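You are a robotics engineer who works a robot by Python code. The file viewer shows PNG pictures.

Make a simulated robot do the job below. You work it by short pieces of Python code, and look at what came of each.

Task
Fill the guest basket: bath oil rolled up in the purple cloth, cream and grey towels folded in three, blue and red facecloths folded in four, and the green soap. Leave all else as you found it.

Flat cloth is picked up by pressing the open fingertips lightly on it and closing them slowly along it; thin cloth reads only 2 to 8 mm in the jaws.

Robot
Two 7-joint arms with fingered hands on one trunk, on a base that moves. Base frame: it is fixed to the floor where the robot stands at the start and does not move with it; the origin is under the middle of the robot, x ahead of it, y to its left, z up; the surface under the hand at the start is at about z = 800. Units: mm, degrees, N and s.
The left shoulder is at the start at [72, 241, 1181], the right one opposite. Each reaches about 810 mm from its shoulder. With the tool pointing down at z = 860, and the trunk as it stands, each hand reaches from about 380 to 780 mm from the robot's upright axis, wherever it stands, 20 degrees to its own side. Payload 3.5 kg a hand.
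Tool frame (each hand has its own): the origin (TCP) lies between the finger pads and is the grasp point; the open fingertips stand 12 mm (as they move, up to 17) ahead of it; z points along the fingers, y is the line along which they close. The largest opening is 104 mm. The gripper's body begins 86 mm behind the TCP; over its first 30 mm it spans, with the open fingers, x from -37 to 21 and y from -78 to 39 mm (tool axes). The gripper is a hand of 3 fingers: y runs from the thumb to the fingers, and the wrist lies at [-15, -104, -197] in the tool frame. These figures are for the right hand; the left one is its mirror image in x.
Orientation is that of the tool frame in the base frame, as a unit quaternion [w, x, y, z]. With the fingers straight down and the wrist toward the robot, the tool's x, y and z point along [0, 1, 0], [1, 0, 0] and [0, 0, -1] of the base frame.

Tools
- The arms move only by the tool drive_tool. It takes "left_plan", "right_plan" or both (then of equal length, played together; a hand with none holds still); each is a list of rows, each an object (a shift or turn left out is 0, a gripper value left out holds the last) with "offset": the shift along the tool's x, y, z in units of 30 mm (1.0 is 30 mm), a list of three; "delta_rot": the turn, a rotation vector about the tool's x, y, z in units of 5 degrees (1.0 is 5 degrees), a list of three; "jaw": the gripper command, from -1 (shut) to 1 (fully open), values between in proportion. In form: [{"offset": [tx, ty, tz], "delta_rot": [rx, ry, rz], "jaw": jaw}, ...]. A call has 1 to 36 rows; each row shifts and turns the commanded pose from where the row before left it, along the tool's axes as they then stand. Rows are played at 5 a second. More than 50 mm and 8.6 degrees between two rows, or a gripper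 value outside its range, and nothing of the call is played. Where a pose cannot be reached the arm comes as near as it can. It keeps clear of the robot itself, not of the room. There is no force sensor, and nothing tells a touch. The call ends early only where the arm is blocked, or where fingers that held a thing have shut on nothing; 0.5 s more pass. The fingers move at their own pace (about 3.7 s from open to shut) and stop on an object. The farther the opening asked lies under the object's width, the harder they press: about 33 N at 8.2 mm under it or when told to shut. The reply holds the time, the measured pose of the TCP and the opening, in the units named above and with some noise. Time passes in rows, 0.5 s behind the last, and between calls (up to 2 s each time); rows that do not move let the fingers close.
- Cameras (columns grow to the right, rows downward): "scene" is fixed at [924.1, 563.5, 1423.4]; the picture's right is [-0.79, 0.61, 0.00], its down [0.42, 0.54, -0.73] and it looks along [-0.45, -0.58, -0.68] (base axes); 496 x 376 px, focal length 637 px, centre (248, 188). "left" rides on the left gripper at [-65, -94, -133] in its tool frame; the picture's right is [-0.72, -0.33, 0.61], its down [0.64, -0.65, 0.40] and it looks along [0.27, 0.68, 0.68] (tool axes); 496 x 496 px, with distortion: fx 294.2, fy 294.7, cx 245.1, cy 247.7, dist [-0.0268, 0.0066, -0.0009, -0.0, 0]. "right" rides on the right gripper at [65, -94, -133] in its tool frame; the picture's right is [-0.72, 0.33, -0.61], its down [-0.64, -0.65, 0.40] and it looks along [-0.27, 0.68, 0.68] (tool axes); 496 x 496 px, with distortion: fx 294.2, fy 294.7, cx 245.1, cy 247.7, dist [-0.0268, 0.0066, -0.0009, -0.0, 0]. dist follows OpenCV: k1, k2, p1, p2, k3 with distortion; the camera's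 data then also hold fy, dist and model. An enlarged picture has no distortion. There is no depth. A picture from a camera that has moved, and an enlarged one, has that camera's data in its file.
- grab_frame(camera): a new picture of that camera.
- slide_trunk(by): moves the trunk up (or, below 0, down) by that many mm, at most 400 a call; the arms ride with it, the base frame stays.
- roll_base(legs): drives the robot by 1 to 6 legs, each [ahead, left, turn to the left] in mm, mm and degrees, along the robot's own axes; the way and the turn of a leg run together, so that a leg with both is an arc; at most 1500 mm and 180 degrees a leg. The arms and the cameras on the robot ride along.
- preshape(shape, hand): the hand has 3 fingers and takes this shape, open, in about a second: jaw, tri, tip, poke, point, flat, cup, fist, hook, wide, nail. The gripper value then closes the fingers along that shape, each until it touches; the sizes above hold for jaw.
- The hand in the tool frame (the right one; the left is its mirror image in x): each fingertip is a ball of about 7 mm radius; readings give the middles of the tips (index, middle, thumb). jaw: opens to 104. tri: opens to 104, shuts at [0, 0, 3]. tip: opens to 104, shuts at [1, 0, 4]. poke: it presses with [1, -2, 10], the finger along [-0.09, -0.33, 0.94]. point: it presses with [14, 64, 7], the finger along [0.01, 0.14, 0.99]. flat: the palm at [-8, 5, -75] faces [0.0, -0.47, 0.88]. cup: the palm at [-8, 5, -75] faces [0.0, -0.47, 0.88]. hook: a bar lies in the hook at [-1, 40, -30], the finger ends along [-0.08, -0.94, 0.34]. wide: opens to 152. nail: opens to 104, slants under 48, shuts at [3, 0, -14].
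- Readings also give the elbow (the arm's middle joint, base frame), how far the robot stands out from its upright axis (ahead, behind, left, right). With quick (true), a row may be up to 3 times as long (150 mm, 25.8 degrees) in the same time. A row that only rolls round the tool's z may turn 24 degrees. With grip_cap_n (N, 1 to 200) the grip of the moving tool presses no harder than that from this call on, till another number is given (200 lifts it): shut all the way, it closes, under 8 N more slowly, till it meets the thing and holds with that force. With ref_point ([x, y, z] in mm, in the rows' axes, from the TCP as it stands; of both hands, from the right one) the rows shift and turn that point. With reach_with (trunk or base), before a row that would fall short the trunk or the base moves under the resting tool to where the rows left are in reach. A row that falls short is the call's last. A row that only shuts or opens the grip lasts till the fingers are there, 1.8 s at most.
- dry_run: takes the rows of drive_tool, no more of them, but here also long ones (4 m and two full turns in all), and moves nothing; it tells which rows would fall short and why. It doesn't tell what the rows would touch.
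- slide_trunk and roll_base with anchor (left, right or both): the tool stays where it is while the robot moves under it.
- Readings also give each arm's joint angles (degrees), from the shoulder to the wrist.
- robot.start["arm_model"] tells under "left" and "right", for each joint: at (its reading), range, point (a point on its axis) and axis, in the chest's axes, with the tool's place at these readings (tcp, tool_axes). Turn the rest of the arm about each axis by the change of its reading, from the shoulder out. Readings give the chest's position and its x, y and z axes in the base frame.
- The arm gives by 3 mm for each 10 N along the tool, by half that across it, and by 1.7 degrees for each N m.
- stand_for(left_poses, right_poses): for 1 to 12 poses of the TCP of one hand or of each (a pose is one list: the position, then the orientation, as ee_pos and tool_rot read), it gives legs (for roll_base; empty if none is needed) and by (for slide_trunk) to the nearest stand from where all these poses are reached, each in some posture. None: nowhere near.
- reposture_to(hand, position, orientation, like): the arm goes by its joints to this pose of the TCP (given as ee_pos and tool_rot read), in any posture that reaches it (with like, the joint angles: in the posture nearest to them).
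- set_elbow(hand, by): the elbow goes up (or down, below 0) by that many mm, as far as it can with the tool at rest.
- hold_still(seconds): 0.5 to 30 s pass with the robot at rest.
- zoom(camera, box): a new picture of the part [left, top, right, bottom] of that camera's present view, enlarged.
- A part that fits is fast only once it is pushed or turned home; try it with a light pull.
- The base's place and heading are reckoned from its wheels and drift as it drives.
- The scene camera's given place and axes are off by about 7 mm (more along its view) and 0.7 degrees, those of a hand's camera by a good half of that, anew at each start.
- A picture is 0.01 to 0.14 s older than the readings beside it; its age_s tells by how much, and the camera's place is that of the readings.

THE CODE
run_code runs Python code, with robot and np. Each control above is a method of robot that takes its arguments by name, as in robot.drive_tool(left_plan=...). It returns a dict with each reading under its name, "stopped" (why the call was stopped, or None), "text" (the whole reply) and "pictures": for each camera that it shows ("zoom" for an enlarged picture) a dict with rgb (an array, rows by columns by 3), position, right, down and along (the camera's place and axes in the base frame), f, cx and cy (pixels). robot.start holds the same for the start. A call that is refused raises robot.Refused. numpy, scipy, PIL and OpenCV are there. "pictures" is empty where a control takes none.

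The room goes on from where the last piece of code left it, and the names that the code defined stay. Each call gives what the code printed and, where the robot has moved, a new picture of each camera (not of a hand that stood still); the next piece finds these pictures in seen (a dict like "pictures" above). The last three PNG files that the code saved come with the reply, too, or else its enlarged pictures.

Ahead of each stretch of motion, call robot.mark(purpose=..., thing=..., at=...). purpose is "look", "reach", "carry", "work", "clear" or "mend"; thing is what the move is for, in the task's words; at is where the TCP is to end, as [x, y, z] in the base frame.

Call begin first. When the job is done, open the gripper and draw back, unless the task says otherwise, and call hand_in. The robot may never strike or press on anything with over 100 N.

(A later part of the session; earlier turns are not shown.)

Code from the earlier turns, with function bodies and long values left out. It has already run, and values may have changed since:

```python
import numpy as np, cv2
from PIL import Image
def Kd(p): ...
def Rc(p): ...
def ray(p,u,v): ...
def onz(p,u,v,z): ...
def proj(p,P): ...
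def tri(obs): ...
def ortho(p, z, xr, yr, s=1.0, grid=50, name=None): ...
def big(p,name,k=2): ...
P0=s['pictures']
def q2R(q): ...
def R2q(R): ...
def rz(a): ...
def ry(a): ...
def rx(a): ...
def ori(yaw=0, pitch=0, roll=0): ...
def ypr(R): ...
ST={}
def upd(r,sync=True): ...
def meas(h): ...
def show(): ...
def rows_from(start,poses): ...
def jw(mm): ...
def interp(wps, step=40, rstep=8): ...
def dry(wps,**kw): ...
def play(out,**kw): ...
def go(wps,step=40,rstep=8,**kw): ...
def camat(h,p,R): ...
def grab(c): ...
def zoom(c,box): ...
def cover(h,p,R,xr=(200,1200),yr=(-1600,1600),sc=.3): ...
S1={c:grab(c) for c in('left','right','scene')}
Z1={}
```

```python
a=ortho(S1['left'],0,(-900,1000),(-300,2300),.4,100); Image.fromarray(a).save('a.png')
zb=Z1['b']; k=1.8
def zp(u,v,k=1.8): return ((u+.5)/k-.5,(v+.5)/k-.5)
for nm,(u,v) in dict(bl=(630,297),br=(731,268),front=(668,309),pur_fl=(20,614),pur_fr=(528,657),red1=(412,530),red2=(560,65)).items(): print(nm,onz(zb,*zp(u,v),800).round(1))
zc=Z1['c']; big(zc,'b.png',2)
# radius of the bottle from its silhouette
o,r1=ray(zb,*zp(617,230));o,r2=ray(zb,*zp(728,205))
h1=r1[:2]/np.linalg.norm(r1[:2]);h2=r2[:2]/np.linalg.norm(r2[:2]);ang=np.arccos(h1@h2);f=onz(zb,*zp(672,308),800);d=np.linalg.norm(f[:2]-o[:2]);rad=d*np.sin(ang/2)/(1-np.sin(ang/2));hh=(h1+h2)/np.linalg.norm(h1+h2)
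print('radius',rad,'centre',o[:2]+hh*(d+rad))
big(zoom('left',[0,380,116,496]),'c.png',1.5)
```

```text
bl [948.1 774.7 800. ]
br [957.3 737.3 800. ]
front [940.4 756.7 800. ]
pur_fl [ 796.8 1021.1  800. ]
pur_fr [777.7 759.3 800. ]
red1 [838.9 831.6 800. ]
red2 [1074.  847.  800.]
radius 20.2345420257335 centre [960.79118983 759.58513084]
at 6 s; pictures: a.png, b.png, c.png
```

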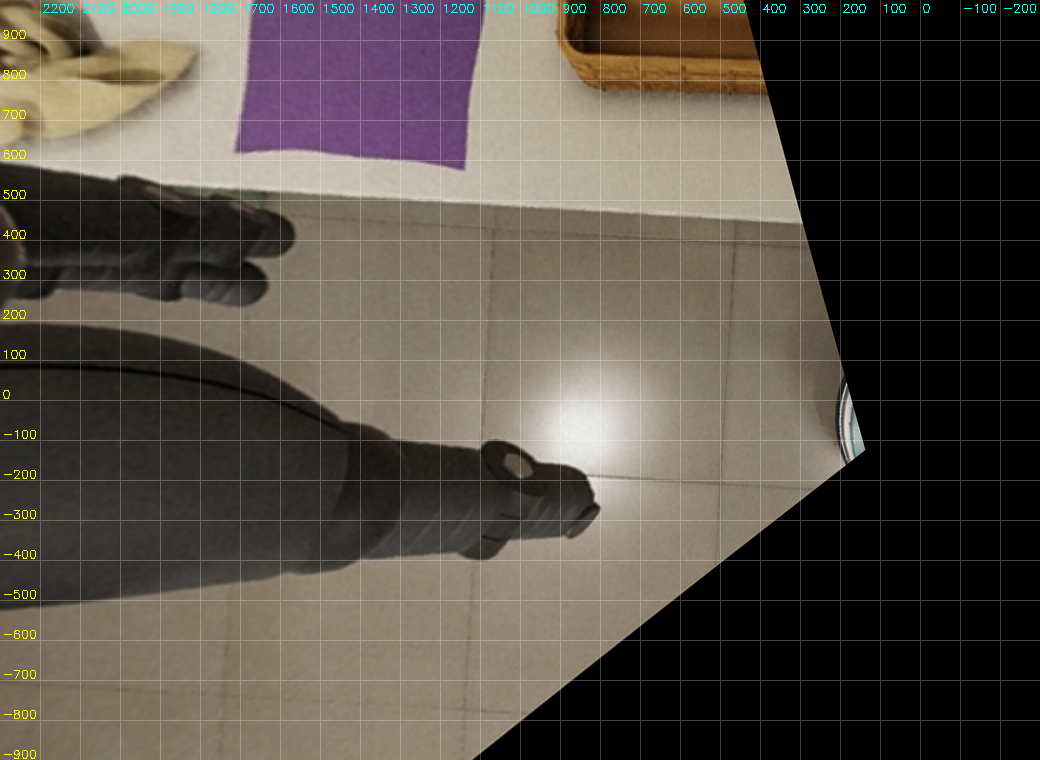

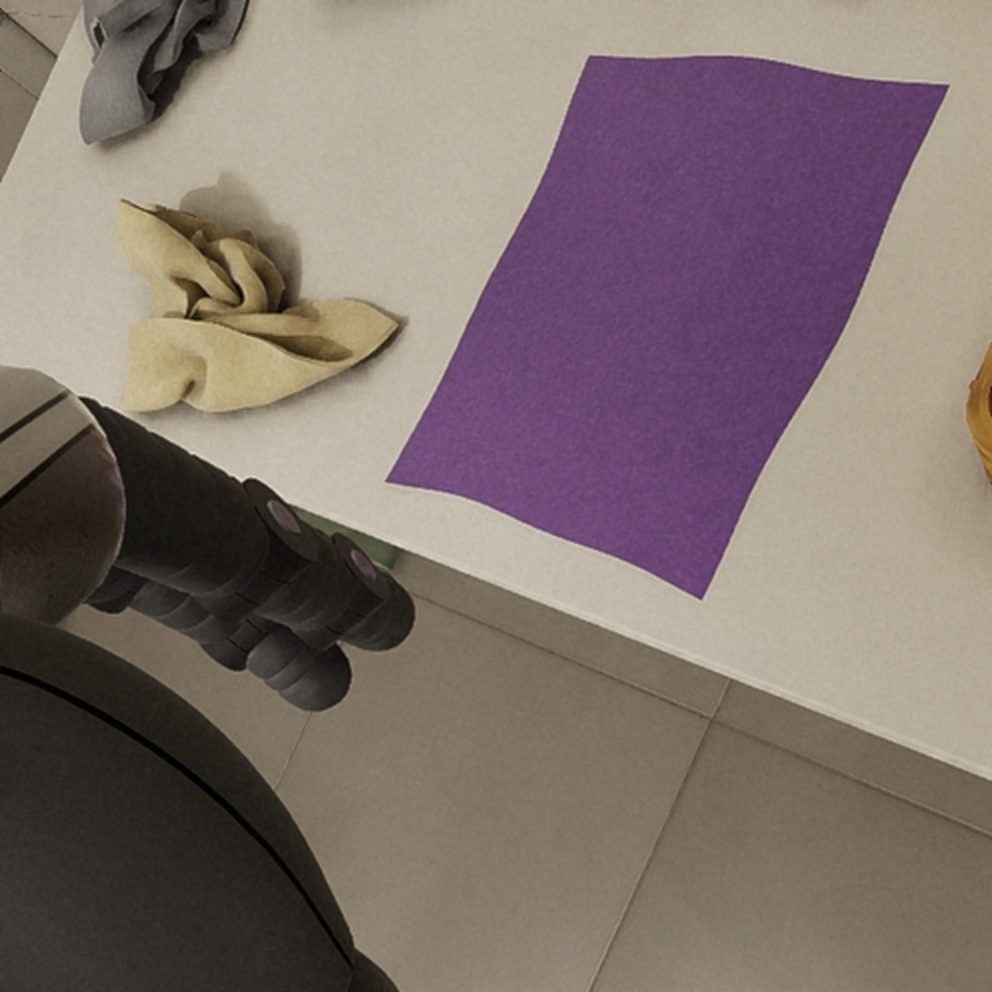

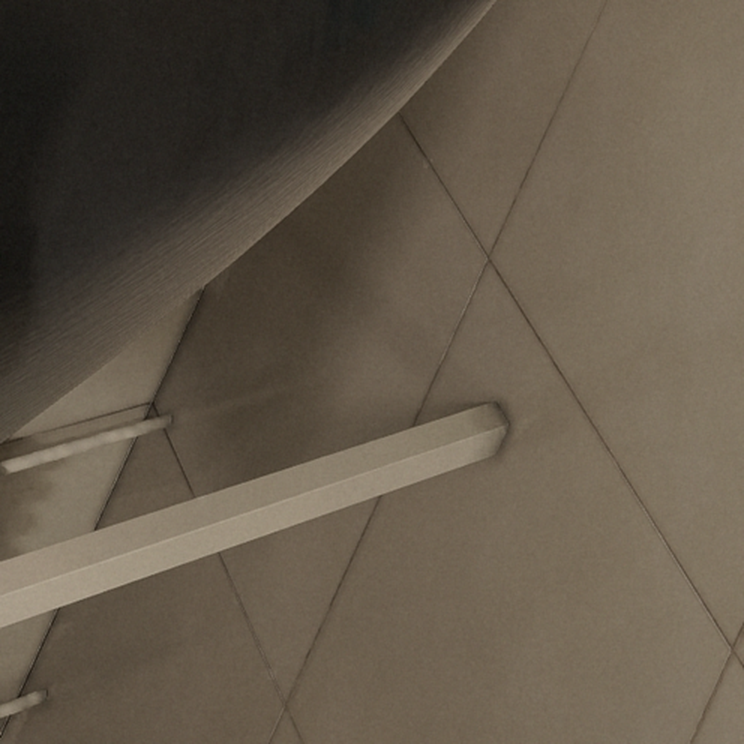

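```python
open('k.py','w').write('''
from scipy.optimize import least_squares
AM=robot.start['arm_model']
def fk(h,q,pts=False):
    m=AM[h];R=np.eye(3);t=np.zeros(3);P=[]
    for i in range(7):
        a=np.array(m['axis'][i]);a=a/np.linalg.norm(a);p=np.array(m['point'][i])
        P.append(R@p+t)
        Ri=cv2.Rodrigues(a*np.radians(q[i]-m['at'][i]))[0]
        t=t+R@(p-Ri@p);R=R@Ri
    p=R@np.array(m['tcp'])+t;Rt=R@np.array(m['tool_axes']).T
    return (p,Rt,P) if pts else (p,Rt)
def chest_now(): return np.array(ST['chest position'],float),np.array(ST['chest axes'],float).T
CH=[(1184.2,50.1,8.36),(1434.2,3.2,0.5)]
def chest_at(bx,by,hd,z):
    zs=[c[0] for c in CH]
    f=lambda k:np.polyval(np.polyfit(zs,[c[k] for c in CH],min(len(CH)-1,2)),z)
    return np.array([bx,by,0])+rz(hd)@np.array([f(1),0,z]),rz(hd)@ry(f(2))
QS={'l':[[52,59,-26,133,56,-99,50],[40,20,-20,80,10,-60,10],[60,50,-60,80,50,-60,50],[10,30,0,100,0,-60,0],[30,20,-30,70,-60,-30,90],[30,20,-30,70,60,-30,-90]]}
def ik(h,p,R,ch,seeds=None):
    c,Rc_=ch;pl=Rc_.T@(np.array(p,float)-c);Rl=Rc_.T@R
    rg=np.array(AM[h]['range']);mid=rg.mean(1);hw=(rg[:,1]-rg[:,0])/2
    best=None
    for q0 in (seeds or QS['l']):
        q0=np.clip(q0,rg[:,0]+3,rg[:,1]-3)
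        def f(q):
            a,B=fk(h,q);return np.r_[a-pl,200*cv2.Rodrigues(B@Rl.T)[0].ravel(),.6*((q-mid)/hw)**3]
        r=least_squares(f,q0,bounds=(rg[:,0]+2,rg[:,1]-2),max_nfev=60)
        e=np.linalg.norm(r.fun[:6])
        if best is None or e<best[0]-.5: best=(e,r.x)
        if e<1: break
    P=fk(h,best[1],True)[2]
    return round(float(best[0]),1),best[1].round(0),(c+Rc_@P[3]).round(0)
''')
exec(open('k.py').read())
print(ST['chest axes'])
c,Rc_=chest_now()
for h in('left','right'):
    p,R=fk(h,ST[h+'_joint angles']); print(c+Rc_@p,ST[h+'_ee_pos'])
def side(yaw,tilt):
    # right hand, handshake: tool x up, fingers pointing along yaw, tilted down
    Rm=np.array([[0,0,1],[0,-1,0],[1,0,0.]]).T
    return rz(yaw)@ry(tilt)@Rm
for z in(1184,1300):
  for bx in(100,150):
    ch=chest_at(bx,900,-3,z)
    print(z,bx)
    for nm,h,p,R in[('grasp','right',[961,760,880],side(-20,25)),('grasp2','right',[961,760,880],side(-30,30)),('lay','right',[560,905,820],ori(-3,0,25)),('layb','right',[560,905,820],ori(-3,0,-25)),('edgeR','right',[480,840,812],ori(-3)),('edgeL','left',[480,990,812],ori(-3)),('roll','right',[450,860,830],ori(-3,28)),('roll2','right',[780,860,830],ori(-3,28))]:
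        print('  ',nm,ik(h,p,R,ch))
```

```text
[[0.9999, 0.0, -0.0158], [0.0, 1.0, 0.0], [0.0158, 0.0, 0.9999]]
[ 299.31966324  580.19379752 1321.55223365] [299.0, 580.2, 1321.3]
[ 328.83309273 -429.63460373 1321.90262444] [328.7, -429.8, 1321.7]
1184 100
   grasp (126.6, array([ 73., -21.,  13.,  11., -91., -51., 169.]), array([ 431.,  743., 1084.]))
   grasp2 (146.2, array([ 74., -21.,   5.,  11., -76., -57., 168.]), array([ 432.,  747., 1092.]))
   lay (0.0, array([ 48.,  22., -70., 109.,  13., -69.,  86.]), array([343., 557., 963.]))
   layb (0.0, array([  71.,   -7.,  -95.,   82.,   25., -106.,   79.]), array([ 423.,  705., 1045.]))
   edgeR (0.0, array([  44.,   22.,  -76.,  123.,    4., -102.,   78.]), array([328., 561., 950.]))
   edgeL (0.0, array([ 34.,  34., -65., 132.,   3., -97.,  70.]), array([ 315., 1276.,  947.]))
   roll (0.0, array([ 16.,  17., -76., 125., -51., -90.,  68.]), array([199., 591., 888.]))
   roll2 (0.0, array([ 63.,   3., -77.,  60., -11., -55.,  83.]), array([ 410.,  653., 1013.]))
1184 150
   grasp (91.7, array([ 71., -21.,  -9.,  13., -71., -60., 170.]), array([ 474.,  754., 1077.]))
   grasp2 (112.1, array([ 73., -21., -16.,  12., -57., -66., 170.]), array([ 477.,  758., 1087.]))
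   lay (0.0, array([ 44.,  24., -73., 119.,   8., -75.,  90.]), array([373., 548., 952.]))
   layb (0.0, array([  74.,   -7., -102.,   91.,   31., -111.,   89.]), array([ 477.,  705., 1052.]))
   edgeR (0.0, array([  28.,   19.,  -69.,  130.,  -10., -106.,   67.]), array([310., 578., 907.]))
   edgeL (0.0, array([  23.,   32.,  -64.,  139.,   -7., -101.,   67.]), array([ 320., 1271.,  924.]))
   roll (0.0, array([  1.,  16., -73., 128., -63., -84.,  64.]), array([174., 599., 885.]))
   roll2 (0.0, array([ 64.,  10., -86.,  77.,  -9., -66.,  89.]), array([ 457.,  618., 1014.]))
1300 100
   grasp (179.5, array([ 62., -18.,  13.,  13., -90., -41., 170.]), array([ 397.,  730., 1164.]))
   grasp2 (195.0, array([ 63., -19.,  19.,  12., -90., -46., 170.]), array([ 400.,  734., 1171.]))
   lay (0.0, array([ 33.,  16., -66.,  85.,   5., -48.,  79.]), array([ 285.,  594., 1043.]))
   layb (0.0, array([ 50., -13., -89.,  54.,   5., -87.,  71.]), array([ 346.,  741., 1098.]))
   edgeR (0.0, array([ 30.,  20., -74., 101.,  -6., -79.,  76.]), array([ 263.,  575., 1036.]))
   edgeL (0.0, array([ 37.,  34., -84., 109.,  -1., -75.,  85.]), array([ 313., 1275., 1075.]))
   roll (0.0, array([ 15.,  18., -80., 100., -52., -78.,  90.]), array([ 191.,  590., 1008.]))
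   roll2 (22.2, array([ 57., -15., -91.,  11., -26., -27., 114.]), array([ 366.,  753., 1127.]))
1300 150
   grasp (143.5, array([ 60., -17., -16.,  11., 113.,  49.,  -3.]), array([ 442.,  739., 1159.]))
   grasp2 (160.2, array([ 61., -21.,  17.,  14., -89., -51., 170.]), array([ 443.,  744., 1164.]))
   lay (0.0, array([ 27.,  19., -67.,  95.,  -1., -53.,  83.]), array([ 304.,  578., 1031.]))
   layb (0.0, array([ 48.,  -9., -92.,  67.,   4., -96.,  76.]), array([ 388.,  720., 1082.]))
   edgeR (0.0, array([ 40.,  23., -94., 108.,  -3., -85.,  94.]), array([ 345.,  557., 1061.]))
   edgeL (0.0, array([ 27.,  35., -81., 116.,  -9., -80.,  84.]), array([ 324., 1281., 1057.]))
   roll (0.0, array([  3.,  18., -76., 104., -62., -76.,  88.]), array([ 183.,  591., 1003.]))
   roll2 (0.0, array([ 52.,  -5., -84.,  36., -27., -43., 104.]), array([ 409.,  702., 1098.]))
at 6 s; pictures: none, as the robot has not moved
```

```python
CH[1]=(1434.2,3.2,0.9)
for bx in(150,200):
    ch=chest_at(bx,960,-3,1184)
    for yw in(10,25,35):
        for t in(10,20): print(bx,yw,t,ik('right',[961,760,880],side(yw,t),ch))
    for nm,h,p,R in[('layb','right',[560,905,820],ori(-3,0,-15)),('edgeR','right',[480,840,812],ori(-3)),('edgeL','left',[480,990,812],ori(-3))]: print('  ',nm,ik(h,p,R,ch))
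r=robot.stand_for(right_poses=[[961,760,880]+R2q(side(25,15)),[560,905,820]+R2q(ori(-3,0,-15))],left_poses=[[480,990,812]+R2q(ori(-3))]); print(r['text'][:600])
# robot outline in the start scene picture, on the upright plane through its axis
def onplane(p,u,v,p0,n):
    o,r=ray(p,u,v);return o+r*((np.array(p0)-o)@n)/(r@n)
n=np.array([924,563,0.]);n/=np.linalg.norm(n)
for u,v in[(352,20),(362,55),(364,40),(348,168),(388,190),(388,200),(470,200),(420,75)]:
    X=onplane(P0['scene'],u,v,[0,0,0],n);print((u,v),X.round(0),round(np.hypot(*X[:2])))
```

```text
150 10 10 (32.5, array([ 67.,  -8., -44.,  11., 116.,  38.,  15.]), array([ 475.,  765., 1047.]))
150 10 20 (26.1, array([ 67., -13.,   2.,  15., -90., -34., 170.]), array([ 477.,  768., 1054.]))
150 25 10 (19.2, array([ 70., -13.,  82.,  11., -50.,  20.,  54.]), array([ 476.,  743., 1043.]))
150 25 20 (11.3, array([ 67.,  -8.,  -2.,  15., -90., -18., 170.]), array([ 478.,  745., 1049.]))
150 35 10 (18.3, array([ 67.,  -8.,  39.,  11., -38.,  13.,  81.]), array([ 477.,  725., 1042.]))
150 35 20 (9.7, array([ 67.,  -4.,  -4.,  15., -90.,  -6., 170.]), array([ 479.,  727., 1048.]))
   layb (0.0, array([  81.,   10., -107.,  110.,   34., -102.,  100.]), array([ 490.,  677., 1081.]))
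   edgeR (0.0, array([  24.,   31.,  -63.,  137.,   -6., -101.,   66.]), array([286., 580., 922.]))
   edgeL (0.0, array([  25.,   19.,  -67.,  132.,  -12., -106.,   65.]), array([ 329., 1265.,  902.]))
200 10 10 (0.0, array([ 58.,  -6., -40.,  27., 113.,  47.,  10.]), array([ 502.,  752., 1006.]))
200 10 20 (0.0, array([ 53., -12.,  -9.,  38., -75., -41., 159.]), array([488., 771., 993.]))
200 25 10 (0.0, array([ 50., -21.,  34.,  43.,  -1.,   6.,  49.]), array([473., 796., 983.]))
200 25 20 (0.0, array([ 47.,  -4., -12.,  50., -50., -27., 136.]), array([469., 732., 965.]))
200 35 10 (0.0, array([47., -7.,  7., 44., -2., -0., 76.]), array([468., 739., 964.]))
200 35 20 (0.0, array([ 48.,   2., -16.,  51., -26., -19., 116.]), array([469., 703., 965.]))
   layb (0.0, array([  81.,    7., -111.,  118.,   36., -107.,  110.]), array([ 542.,  689., 1082.]))
   edgeR (5.8, array([  1.,  22., -53., 142., -23., -98.,  49.]), array([235., 623., 894.]))
   edgeL (0.0, array([  13.,   17.,  -68.,  136.,  -25., -107.,   59.]), array([ 319., 1255.,  886.]))
legs: [[225.0, 675.0, 0.0], [0.0, 0.0, 30.0]]
by: -300.0
(352, 20) [ 105. -173.  840.] 202
(362, 55) [  91. -149.  771.] 174
(364, 40) [  91. -149.  804.] 175
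(348, 168) [  89. -146.  482.] 170
(388, 190) [ 39. -64. 447.] 75
(388, 200) [ 37. -60. 417.] 70
(470, 200) [-51.  83. 475.] 98
(420, 75) [ 31. -51. 752.] 60
at 6 s; pictures: scene
```

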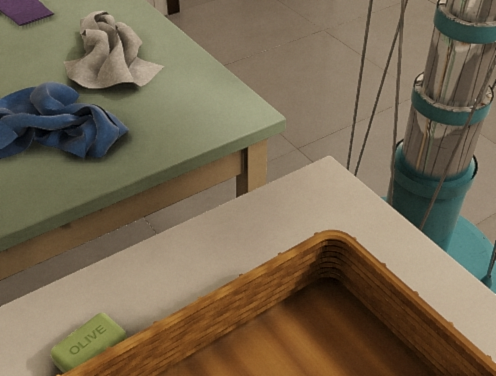

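```python
def leg_to(x,y,hd):
    bx,by,bh=ST['robot x, y, heading'];dt=hd-bh
    v=rz(-(bh+dt/2))@np.array([x-bx,y-by,0.])
    return [float(v[0]),float(v[1]),float(dt)]
robot.mark(purpose='reach',thing='bath oil',at=[496,513,1320])
r=upd(robot.roll_base(legs=[leg_to(190,960,-3)])); show(); print(r['text'][:300])
S2={c:grab(c) for c in('left','right','scene')}
ortho(S2['right'],800,(300,1200),(-200,800),1,100,'a.png')
ims=[cover('right',[520,700,1230],ori(-10,-5),(300,1200),(200,1800),.4),cover('right',[560,720,1200],ori(-25,0),(300,1200),(200,1800),.4),cover('left',[520,1150,1230],ori(0,-5),(300,1200),(200,1800),.4),cover('left',[520,1050,1230],ori(10,-10),(300,1200),(200,1800),.4)]
Image.fromarray(np.vstack([np.hstack(ims[:2]),np.hstack(ims[2:])])).save('cov.png')
```

```text
left [ 526.4 1531.1 1320.7] ypr [ 54.5 -13.9   0.1] open 103.7 jaw q [-15.6, 75.7, 50.4, 106.1, 61.9, -113.3, 52.9] elb [253.0, 1507.0, 1378.0]
right [ 492.8  521.5 1320.8] ypr [-61.7 -14.2   0.1] open 103.7 jaw q [73.4, 86.1, -49.4, 124.8, 78.4, -111.2, 90.2] elb [229.0, 428.0, 1439.0]
base [191.8, 970.8, -3.6] trunk [-528.0, 226.0] chest [197.1, 970.2, 1434.2] t 11.0 stopped None
clock: 11.0
left_ee_pos: [526.4, 1531.1, 1320.7]
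left_tool_rot: [-0.038, 0.303, 0.945, -0.115]
left_opening: 103.7
left_shape: jaw
left_fingertips: [[-6.2, 58.3, 3.4], [10.9, 58.8, 3.4], [0.2, -59.6, 2.3]]
left_joint angles: [-15.6, 75.7, 50.4, 106.1, 61.9, -113.3, 52.9]
left_elbow: [253.0, 1507.0,
at 11 s; pictures: scene, right, left, a.png, cov.png
```

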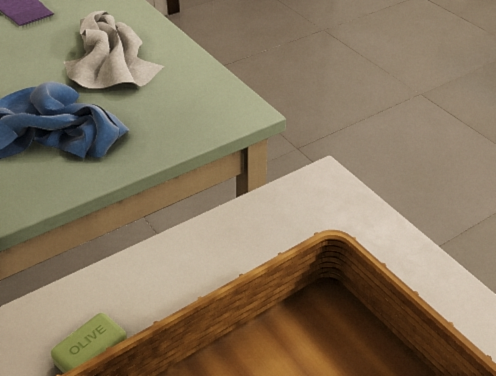

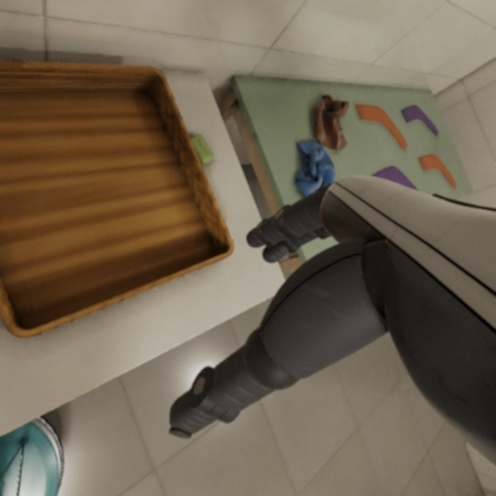

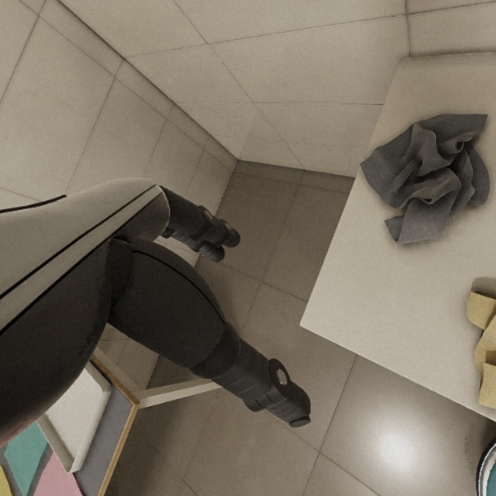

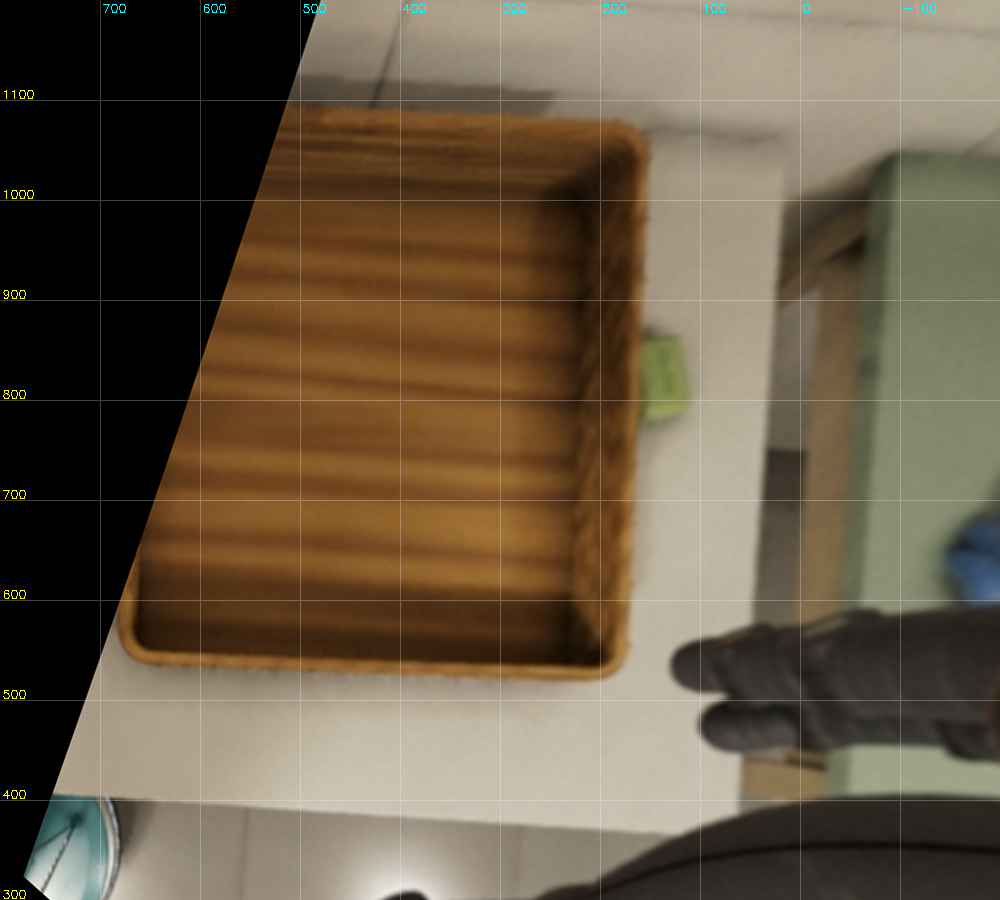

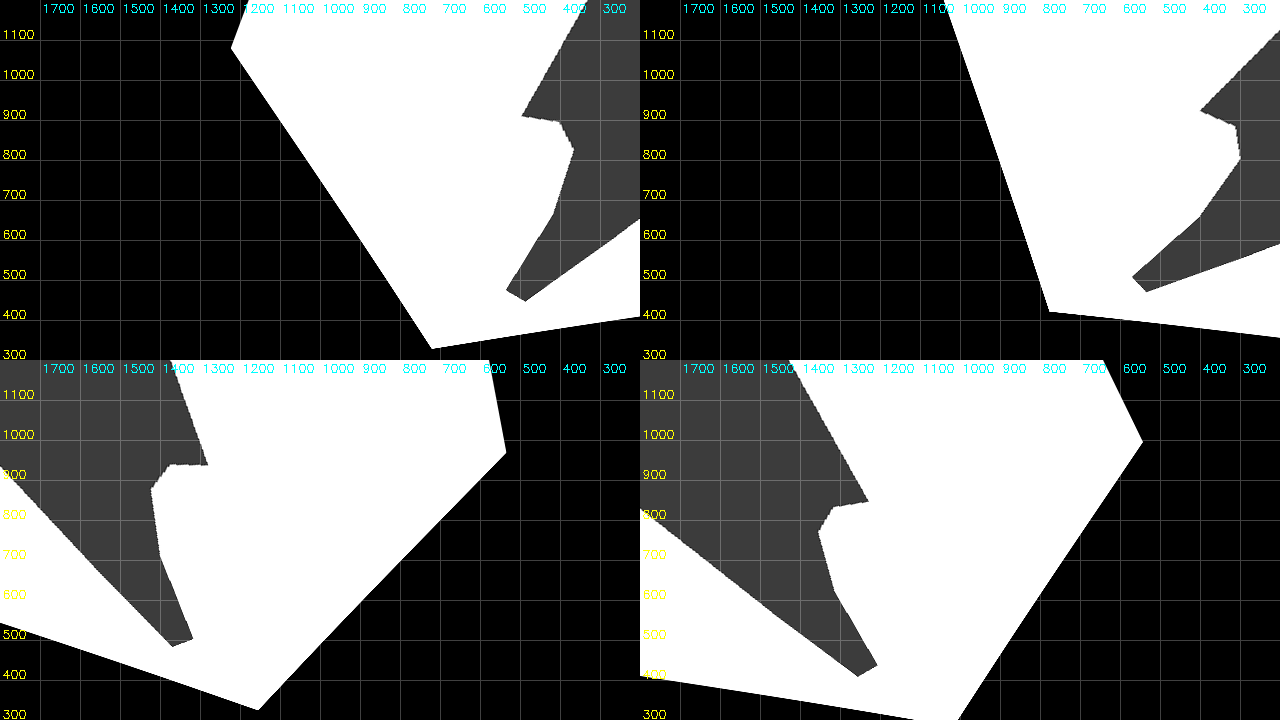

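```python
Z2={'grey':zoom('left',[350,100,496,246]),'bask':zoom('right',[0,50,290,340])}
W=[{'right':([560,730,1260],ori(15,-5)),'left':([540,1170,1290],ori(-35,-10))}]
print(dry(W))
ims=[cover(h,*W[0][h],(300,1200),(200,1800),.4) for h in('right','left')]
Image.fromarray(np.hstack(ims)).save('cov.png'); big(Z2['grey'],'a.png',1.8)
```

```text
every row is in reach
left fingertips at the last pose, as now bent (base frame): [[584.0, 1134.0, 1277.0], [594.0, 1147.0, 1276.0], [493.0, 1204.0, 1298.0]]
right fingertips at the last pose, as now bent (base frame): [[614.0, 751.0, 1252.0], [620.0, 735.0, 1251.0], [503.0, 716.0, 1263.0]]
at 11 s; pictures: scene, cov.png, a.png
```

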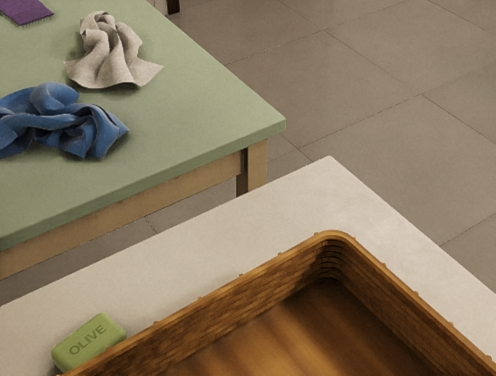

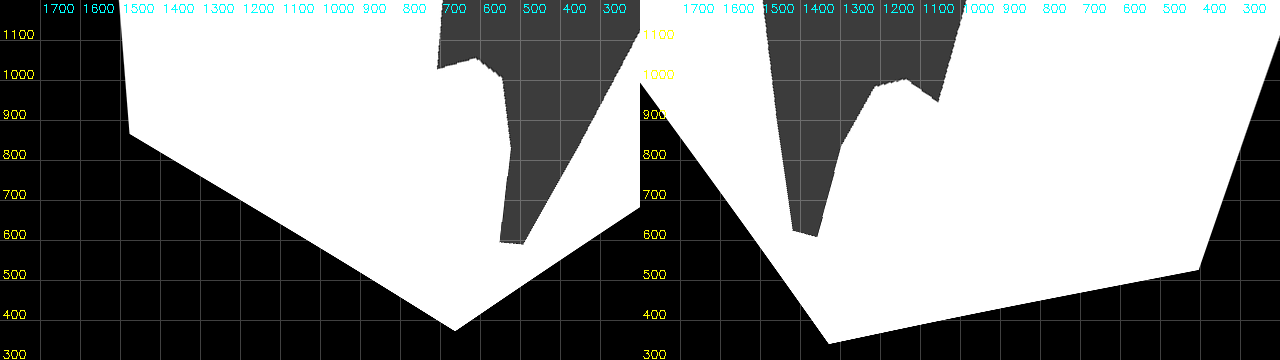

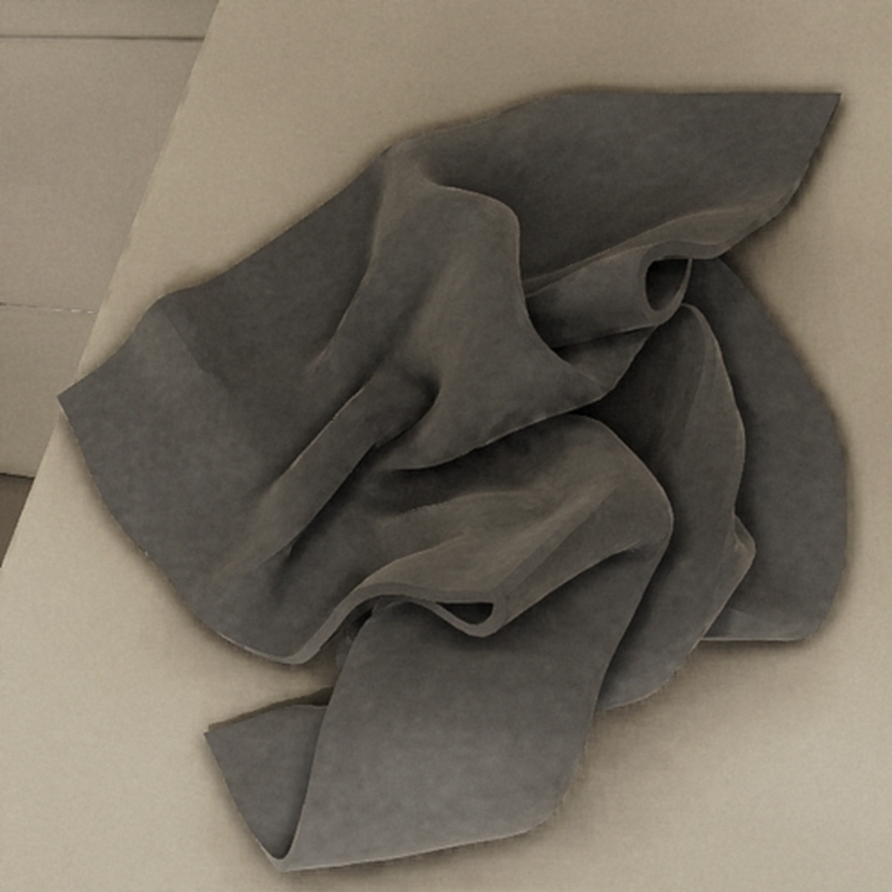

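```python
robot.mark(purpose='reach',thing='bath oil',at=[570,720,1260])
r=go([{'right':([570,720,1260],ori(12,-3)),'left':([540,1170,1300],ori(-35,-10))}],step=45); show()
S3={c:grab(c) for c in('left','right')}
def zat(c,P,half,pic=None):
    p=pic or grab(c);uv=proj(p,np.array(P,float));d=np.linalg.norm(np.array(P)-p['position']);hp=max(half/d*294,20)
    hp=min(hp,247);u=np.clip(uv[0],hp,495-hp);v=np.clip(uv[1],hp,495-hp)
    return zoom(c,[round(u-hp),round(v-hp),round(u-hp)+round(2*hp),round(v-hp)+round(2*hp)])
Z3={c+'b':zat(c,[961,760,870],130,S3[c]) for c in S3}
Image.fromarray(np.hstack([cv2.resize(Z3[c+'b']['rgb'],None,fx=1.5,fy=1.5,interpolation=cv2.INTER_CUBIC) for c in('left','right')])).save('a.png')
Z3['pur']=zat('left',[620,905,800],260,S3['left'])
ortho(Z3['pur'],800,(390,850),(700,1120),2,50,'b.png')
```

```text
left [ 540.2 1170.7 1299.5] ypr [-34.9 -10.1   0.1] open 103.7 jaw q [-31.1, 118.5, 42.9, 136.0, 95.9, -55.4, 36.6] elb [351.0, 1459.0, 1559.0]
right [ 570.6  720.4 1260. ] ypr [11.9 -3.1 -0.2] open 103.7 jaw q [66.3, 63.4, -55.2, 133.1, 64.6, -84.3, 48.6] elb [335.0, 463.1, 1384.0]
base [191.9, 971.1, -3.6] trunk [-528.0, 226.0] chest [197.6, 971.4, 1434.4] t 13.8 stopped None
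at 14 s; pictures: scene, right, left, a.png, b.png
```

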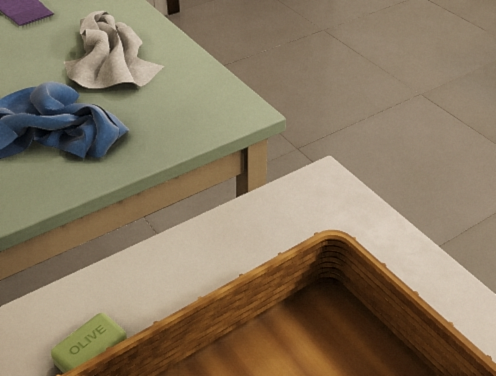

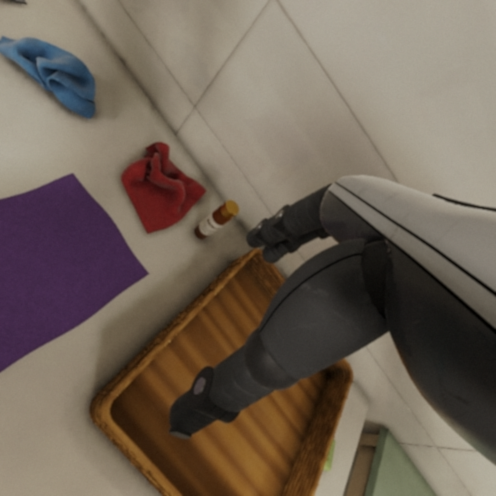

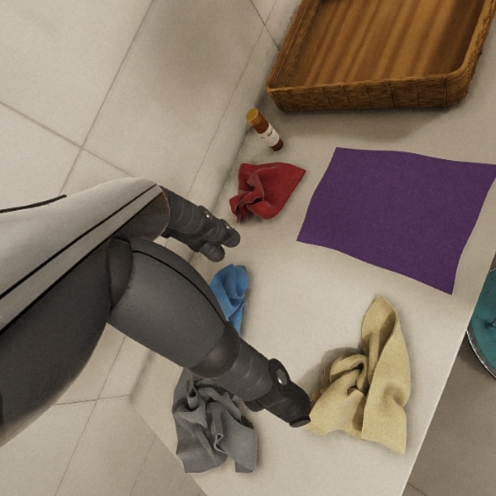

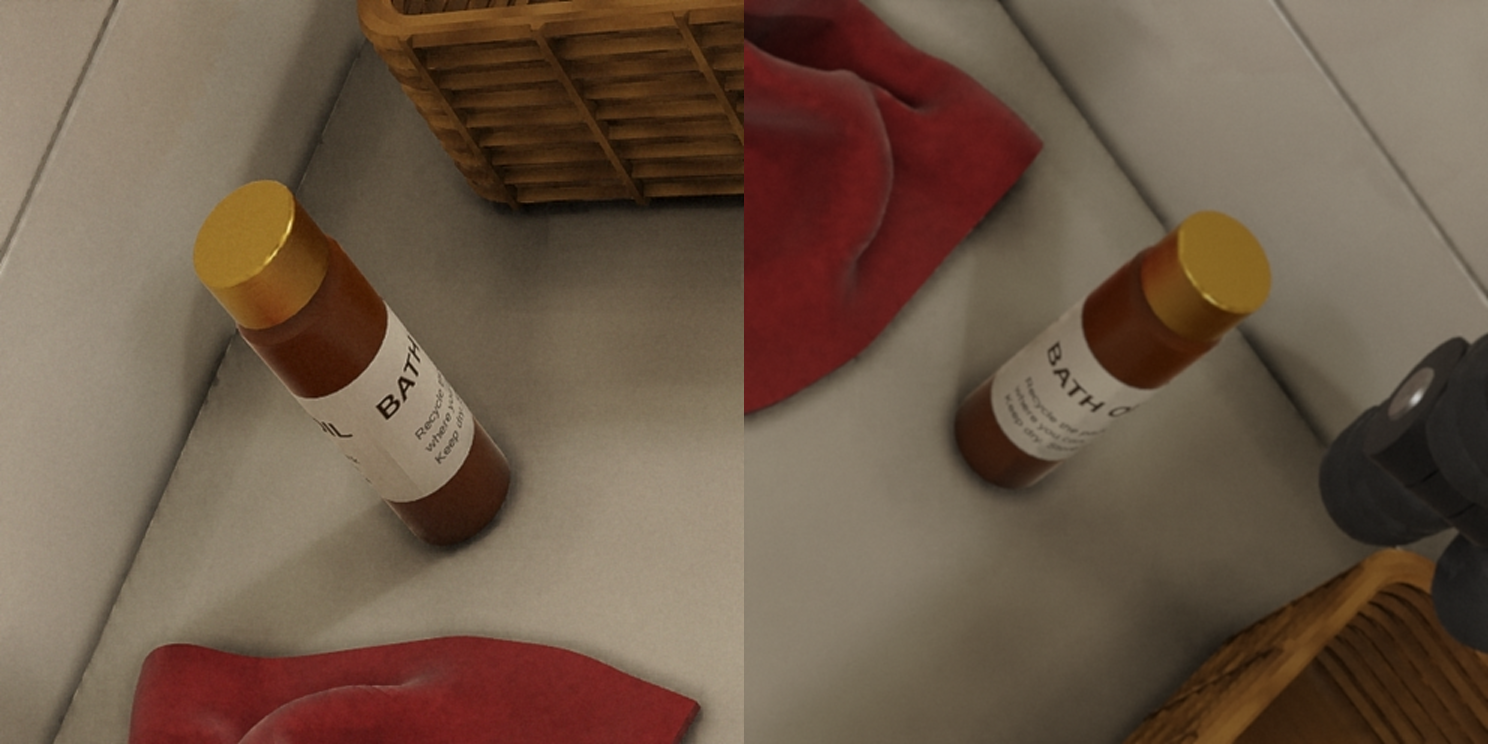

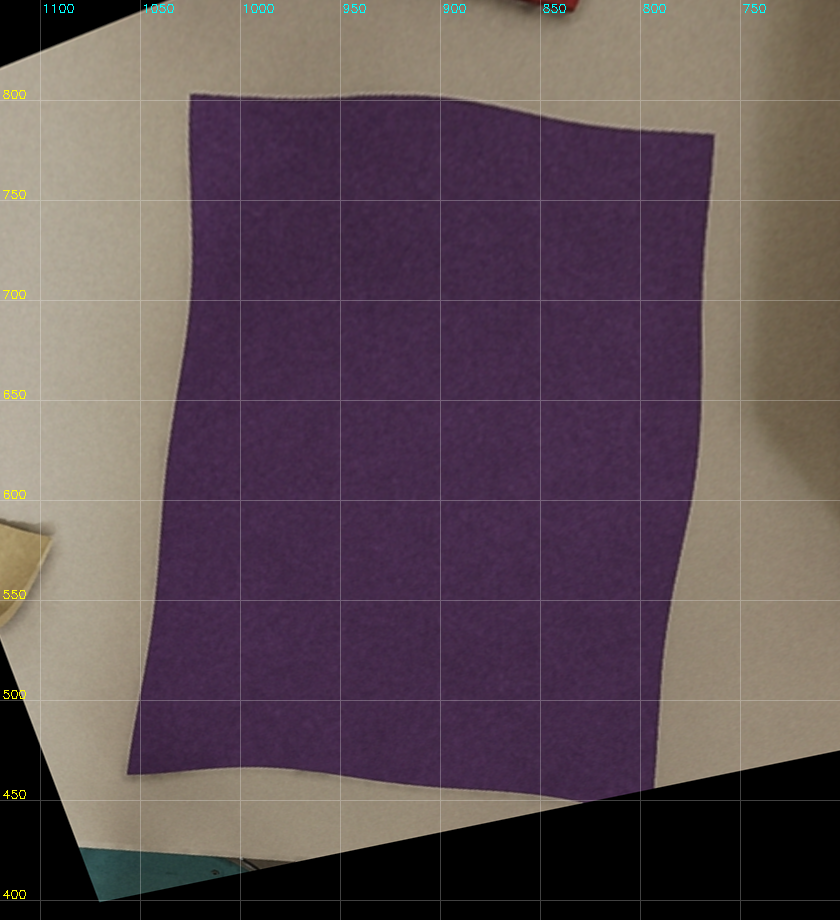

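```python
print('cap',tri([(Z3['leftb'],*zp(245,234,1.5)),(Z3['rightb'],*zp(1224-744,262,1.5))]))
print('red near corner',onz(Z3['leftb'],*zp(699,703,1.5),804),'red far',onz(Z3['rightb'],*zp(1043-744,146,1.5),804))
pts={'pfl':[802,1025,800],'pfr':[783,763,800],'red1':[843,833,802]}
ZZ={(c,n):zat(c,P,45,S3[c]) for c in('left','right') for n,P in pts.items()}
Image.fromarray(np.vstack([np.hstack([ZZ[c,n]['rgb'] for n in pts]) for c in('left','right')])).save('a.png')
```

```text
cap (array([955.50795646, 766.71564646, 949.23562178]), [1.8, 1.8])
red near corner [841.67636083 835.07253895 804.        ] red far [1068.74809954  847.94752242  804.        ]
at 14 s; pictures: a.png
```

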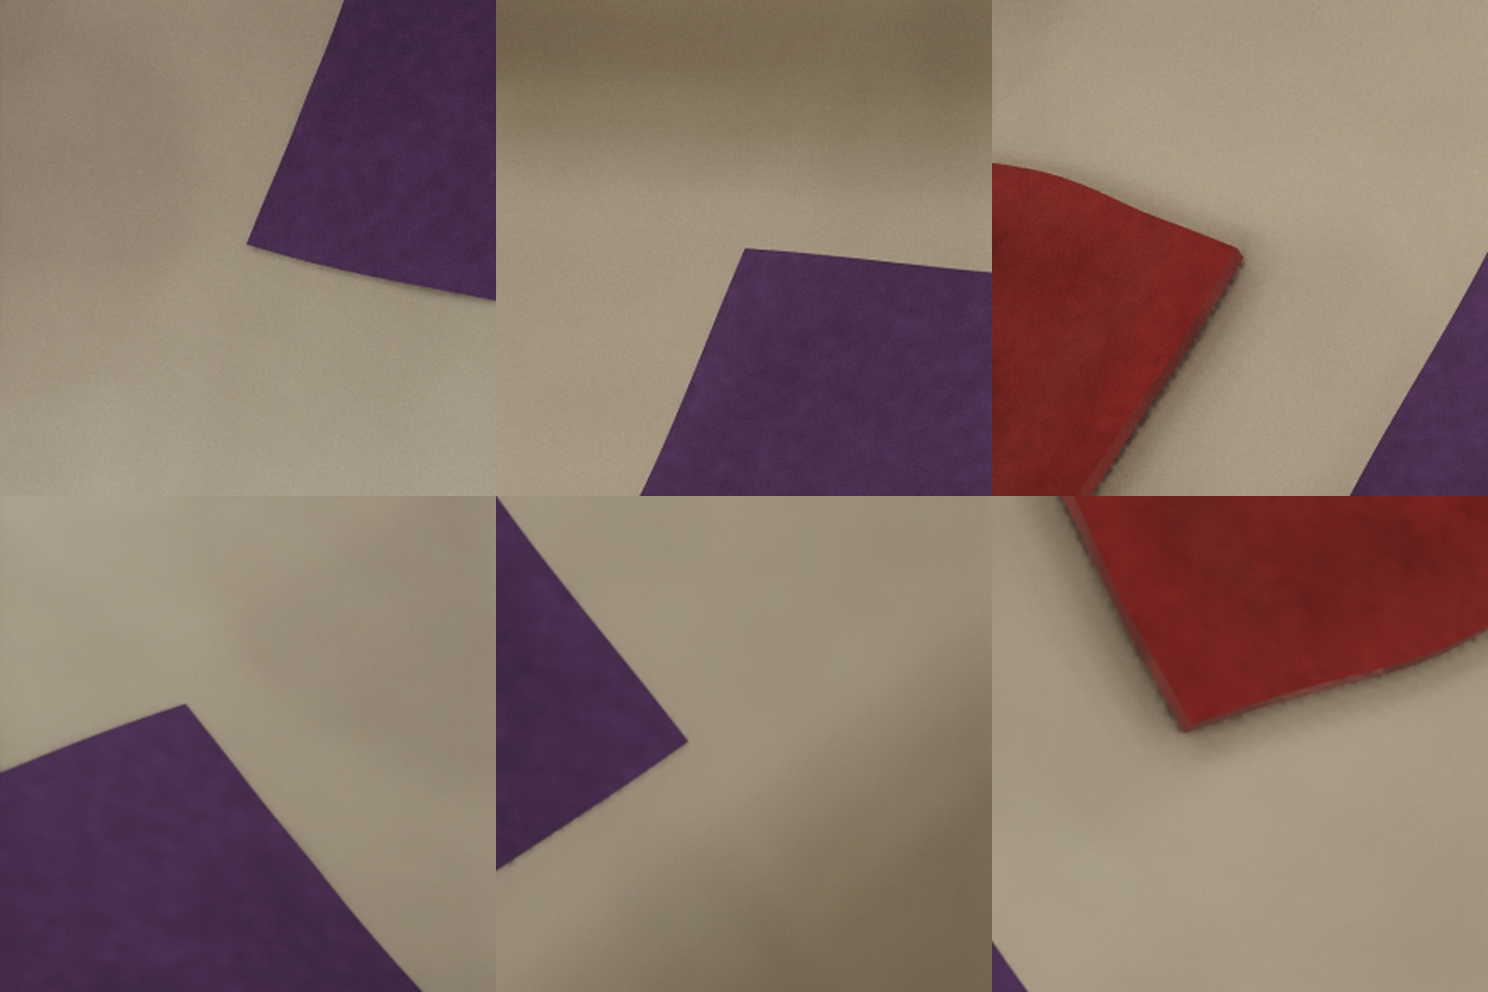

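```python
open('c.py','w').write('''
CAL={'left':np.zeros(6),'right':np.zeros(6)}
def tag(p,c):
    p=dict(p);p['cam']=c
    if c!='scene':
        p['Rt']=meas(c)[1];p['raw']={k:np.array(p[k],float) for k in('position','right','down','along')}
        p=recal(p)
    return p
def recal(p,cal=None):
    if 'raw' not in p: return p
    x=(cal or CAL)[p['cam']];p=dict(p);Rt=p['Rt']
    D=Rt@cv2.Rodrigues(np.radians(x[3:]))[0]@Rt.T
    p['position']=p['raw']['position']+Rt@x[:3]
    for k in('right','down','along'): p[k]=D@p['raw'][k]
    return p
def grab(c): return tag(robot.grab_frame(camera=c)['pictures'][c],c)
def zoom(c,box): return tag(robot.zoom(camera=c,box=[int(b) for b in box])['pictures']['zoom'],c)
def zat(c,P,half,pic=None):
    p=pic or grab(c);uv=proj(p,np.array(P,float));d=np.linalg.norm(np.array(P)-p['position']);hp=max(half/d*294,20)
    hp=min(hp,247);u=np.clip(uv[0],hp,495-hp);v=np.clip(uv[1],hp,495-hp)
    return zoom(c,[round(u-hp),round(v-hp),round(u-hp)+round(2*hp),round(v-hp)+round(2*hp)])
def sheet(pics,name,k=1.0,cols=3):
    ims=[cv2.resize(p['rgb'] if isinstance(p,dict) else p,None,fx=k,fy=k,interpolation=cv2.INTER_CUBIC) for p in pics]
    cols=min(cols,len(ims))
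    while len(ims)%cols: ims.append(ims[0]*0)
    Image.fromarray(np.vstack([np.hstack(ims[i:i+cols]) for i in range(0,len(ims),cols)])).save(name)
def calib(OBS,flat,zt=None):
    names=sorted({o[0] for o in OBS})
    X0=[tri([(recal(p),u,v) for n2,p,u,v in OBS if n2==n])[0] for n in names]
    def f(x):
        cal={'left':x[:6],'right':x[6:12]};X=x[13:].reshape(-1,3);res=[]
        for n,p,u,v in OBS:
            o,r=ray(recal(p,cal),u,v);d=X[names.index(n)]-o
            res+=list((d-r*(d@r))/(0.5+0.0007*np.linalg.norm(d)))
        for n,dz in flat.items():
            if n in names: res.append((X[names.index(n)][2]-x[12]-dz)/.4)
        if zt is not None: res.append((x[12]-zt)/.5)
        return np.r_[res,x[:3]/2.5,x[6:9]/2.5,x[3:6]/.27,x[9:12]/.27]
    r=least_squares(f,np.r_[CAL['left'],CAL['right'],800,np.ravel(X0)])
    CAL['left']=r.x[:6];CAL['right']=r.x[6:12]
    print('cal',r.x[:6].round(2),r.x[6:12].round(2),'table',r.x[12].round(1),'rms',np.sqrt(np.mean(r.fun**2)).round(2))
    return {n:r.x[13:].reshape(-1,3)[i].round(1) for i,n in enumerate(names)}
''')
exec(open('c.py').read())
ZZ={k:tag(v,k[0]) for k,v in ZZ.items()}
OBS=[('pfl',ZZ['left','pfl'],246.5,244),('pfr',ZZ['left','pfr'],745-496,248),('red1',ZZ['left','red1'],1240-992,253),
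('pfl',ZZ['right','pfl'],186,703.5-496),('pfr',ZZ['right','pfr'],688.5-496,741-496),('red1',ZZ['right','red1'],1186-992,729-496),
('cap',tag(Z3['leftb'],'left'),*zp(245,234,1.5)),('cap',tag(Z3['rightb'],'right'),*zp(1224-744,262,1.5))]
for n in('pfl','pfr','red1'): print(n,tri([o[1:] for o in OBS if o[0]==n]))
Z3['cream']=zat('left',[560,1280,820],210); Z3['red']=zat('right',[950,920,820],170); Z3['blue']=zat('right',[930,1250,820],170); Z3['redL']=zat('left',[950,920,820],170)
robot.mark(purpose='reach',thing='bath oil',at=[570,720,990])
r=upd(robot.slide_trunk(by=-270)); show(); print(ST['chest axes'])
S4={c:grab(c) for c in('left','right')}
pts={'pfl':[802,1025,800],'pfr':[783,763,800],'red1':[843,833,802],'cap':[955,767,949]}
ZZ2={(c,n):zat(c,P,45,S4[c]) for c in('left','right') for n,P in pts.items()}
sheet(list(ZZ2.values()),'a.png',cols=4)
```

```text
pfl (array([ 791.89725581, 1028.81843147,  814.75803074]), [2.3, 2.3])
pfr (array([774.21868525, 769.67026497, 809.58058284]), [2.9, 2.9])
red1 (array([832.84245077, 840.71943507, 812.84019136]), [2.8, 2.8])
left [ 548.4 1170.8 1021.1] ypr [-35.3 -11.6  -1.1] open 103.7 jaw q [-6.1, 122.0, 25.9, 143.9, 99.5, -48.0, 38.0] elb [370.0, 1451.0, 1319.0]
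right [572.6 721.  988.4] ypr [12.2 -3.3  0.3] open 103.7 jaw q [57.6, 62.9, -35.2, 143.8, 64.7, -93.2, 50.3] elb [367.0, 459.0, 1078.0]
base [191.8, 971.2, -3.6] trunk [-258.0, 496.0] chest [250.0, 968.3, 1165.1] t 17.7 stopped None
[[0.9848, -0.0616, -0.1626], [0.0624, 0.9981, 0.0], [0.1623, -0.0102, 0.9867]]
at 18 s; pictures: scene, right, left, a.png
```

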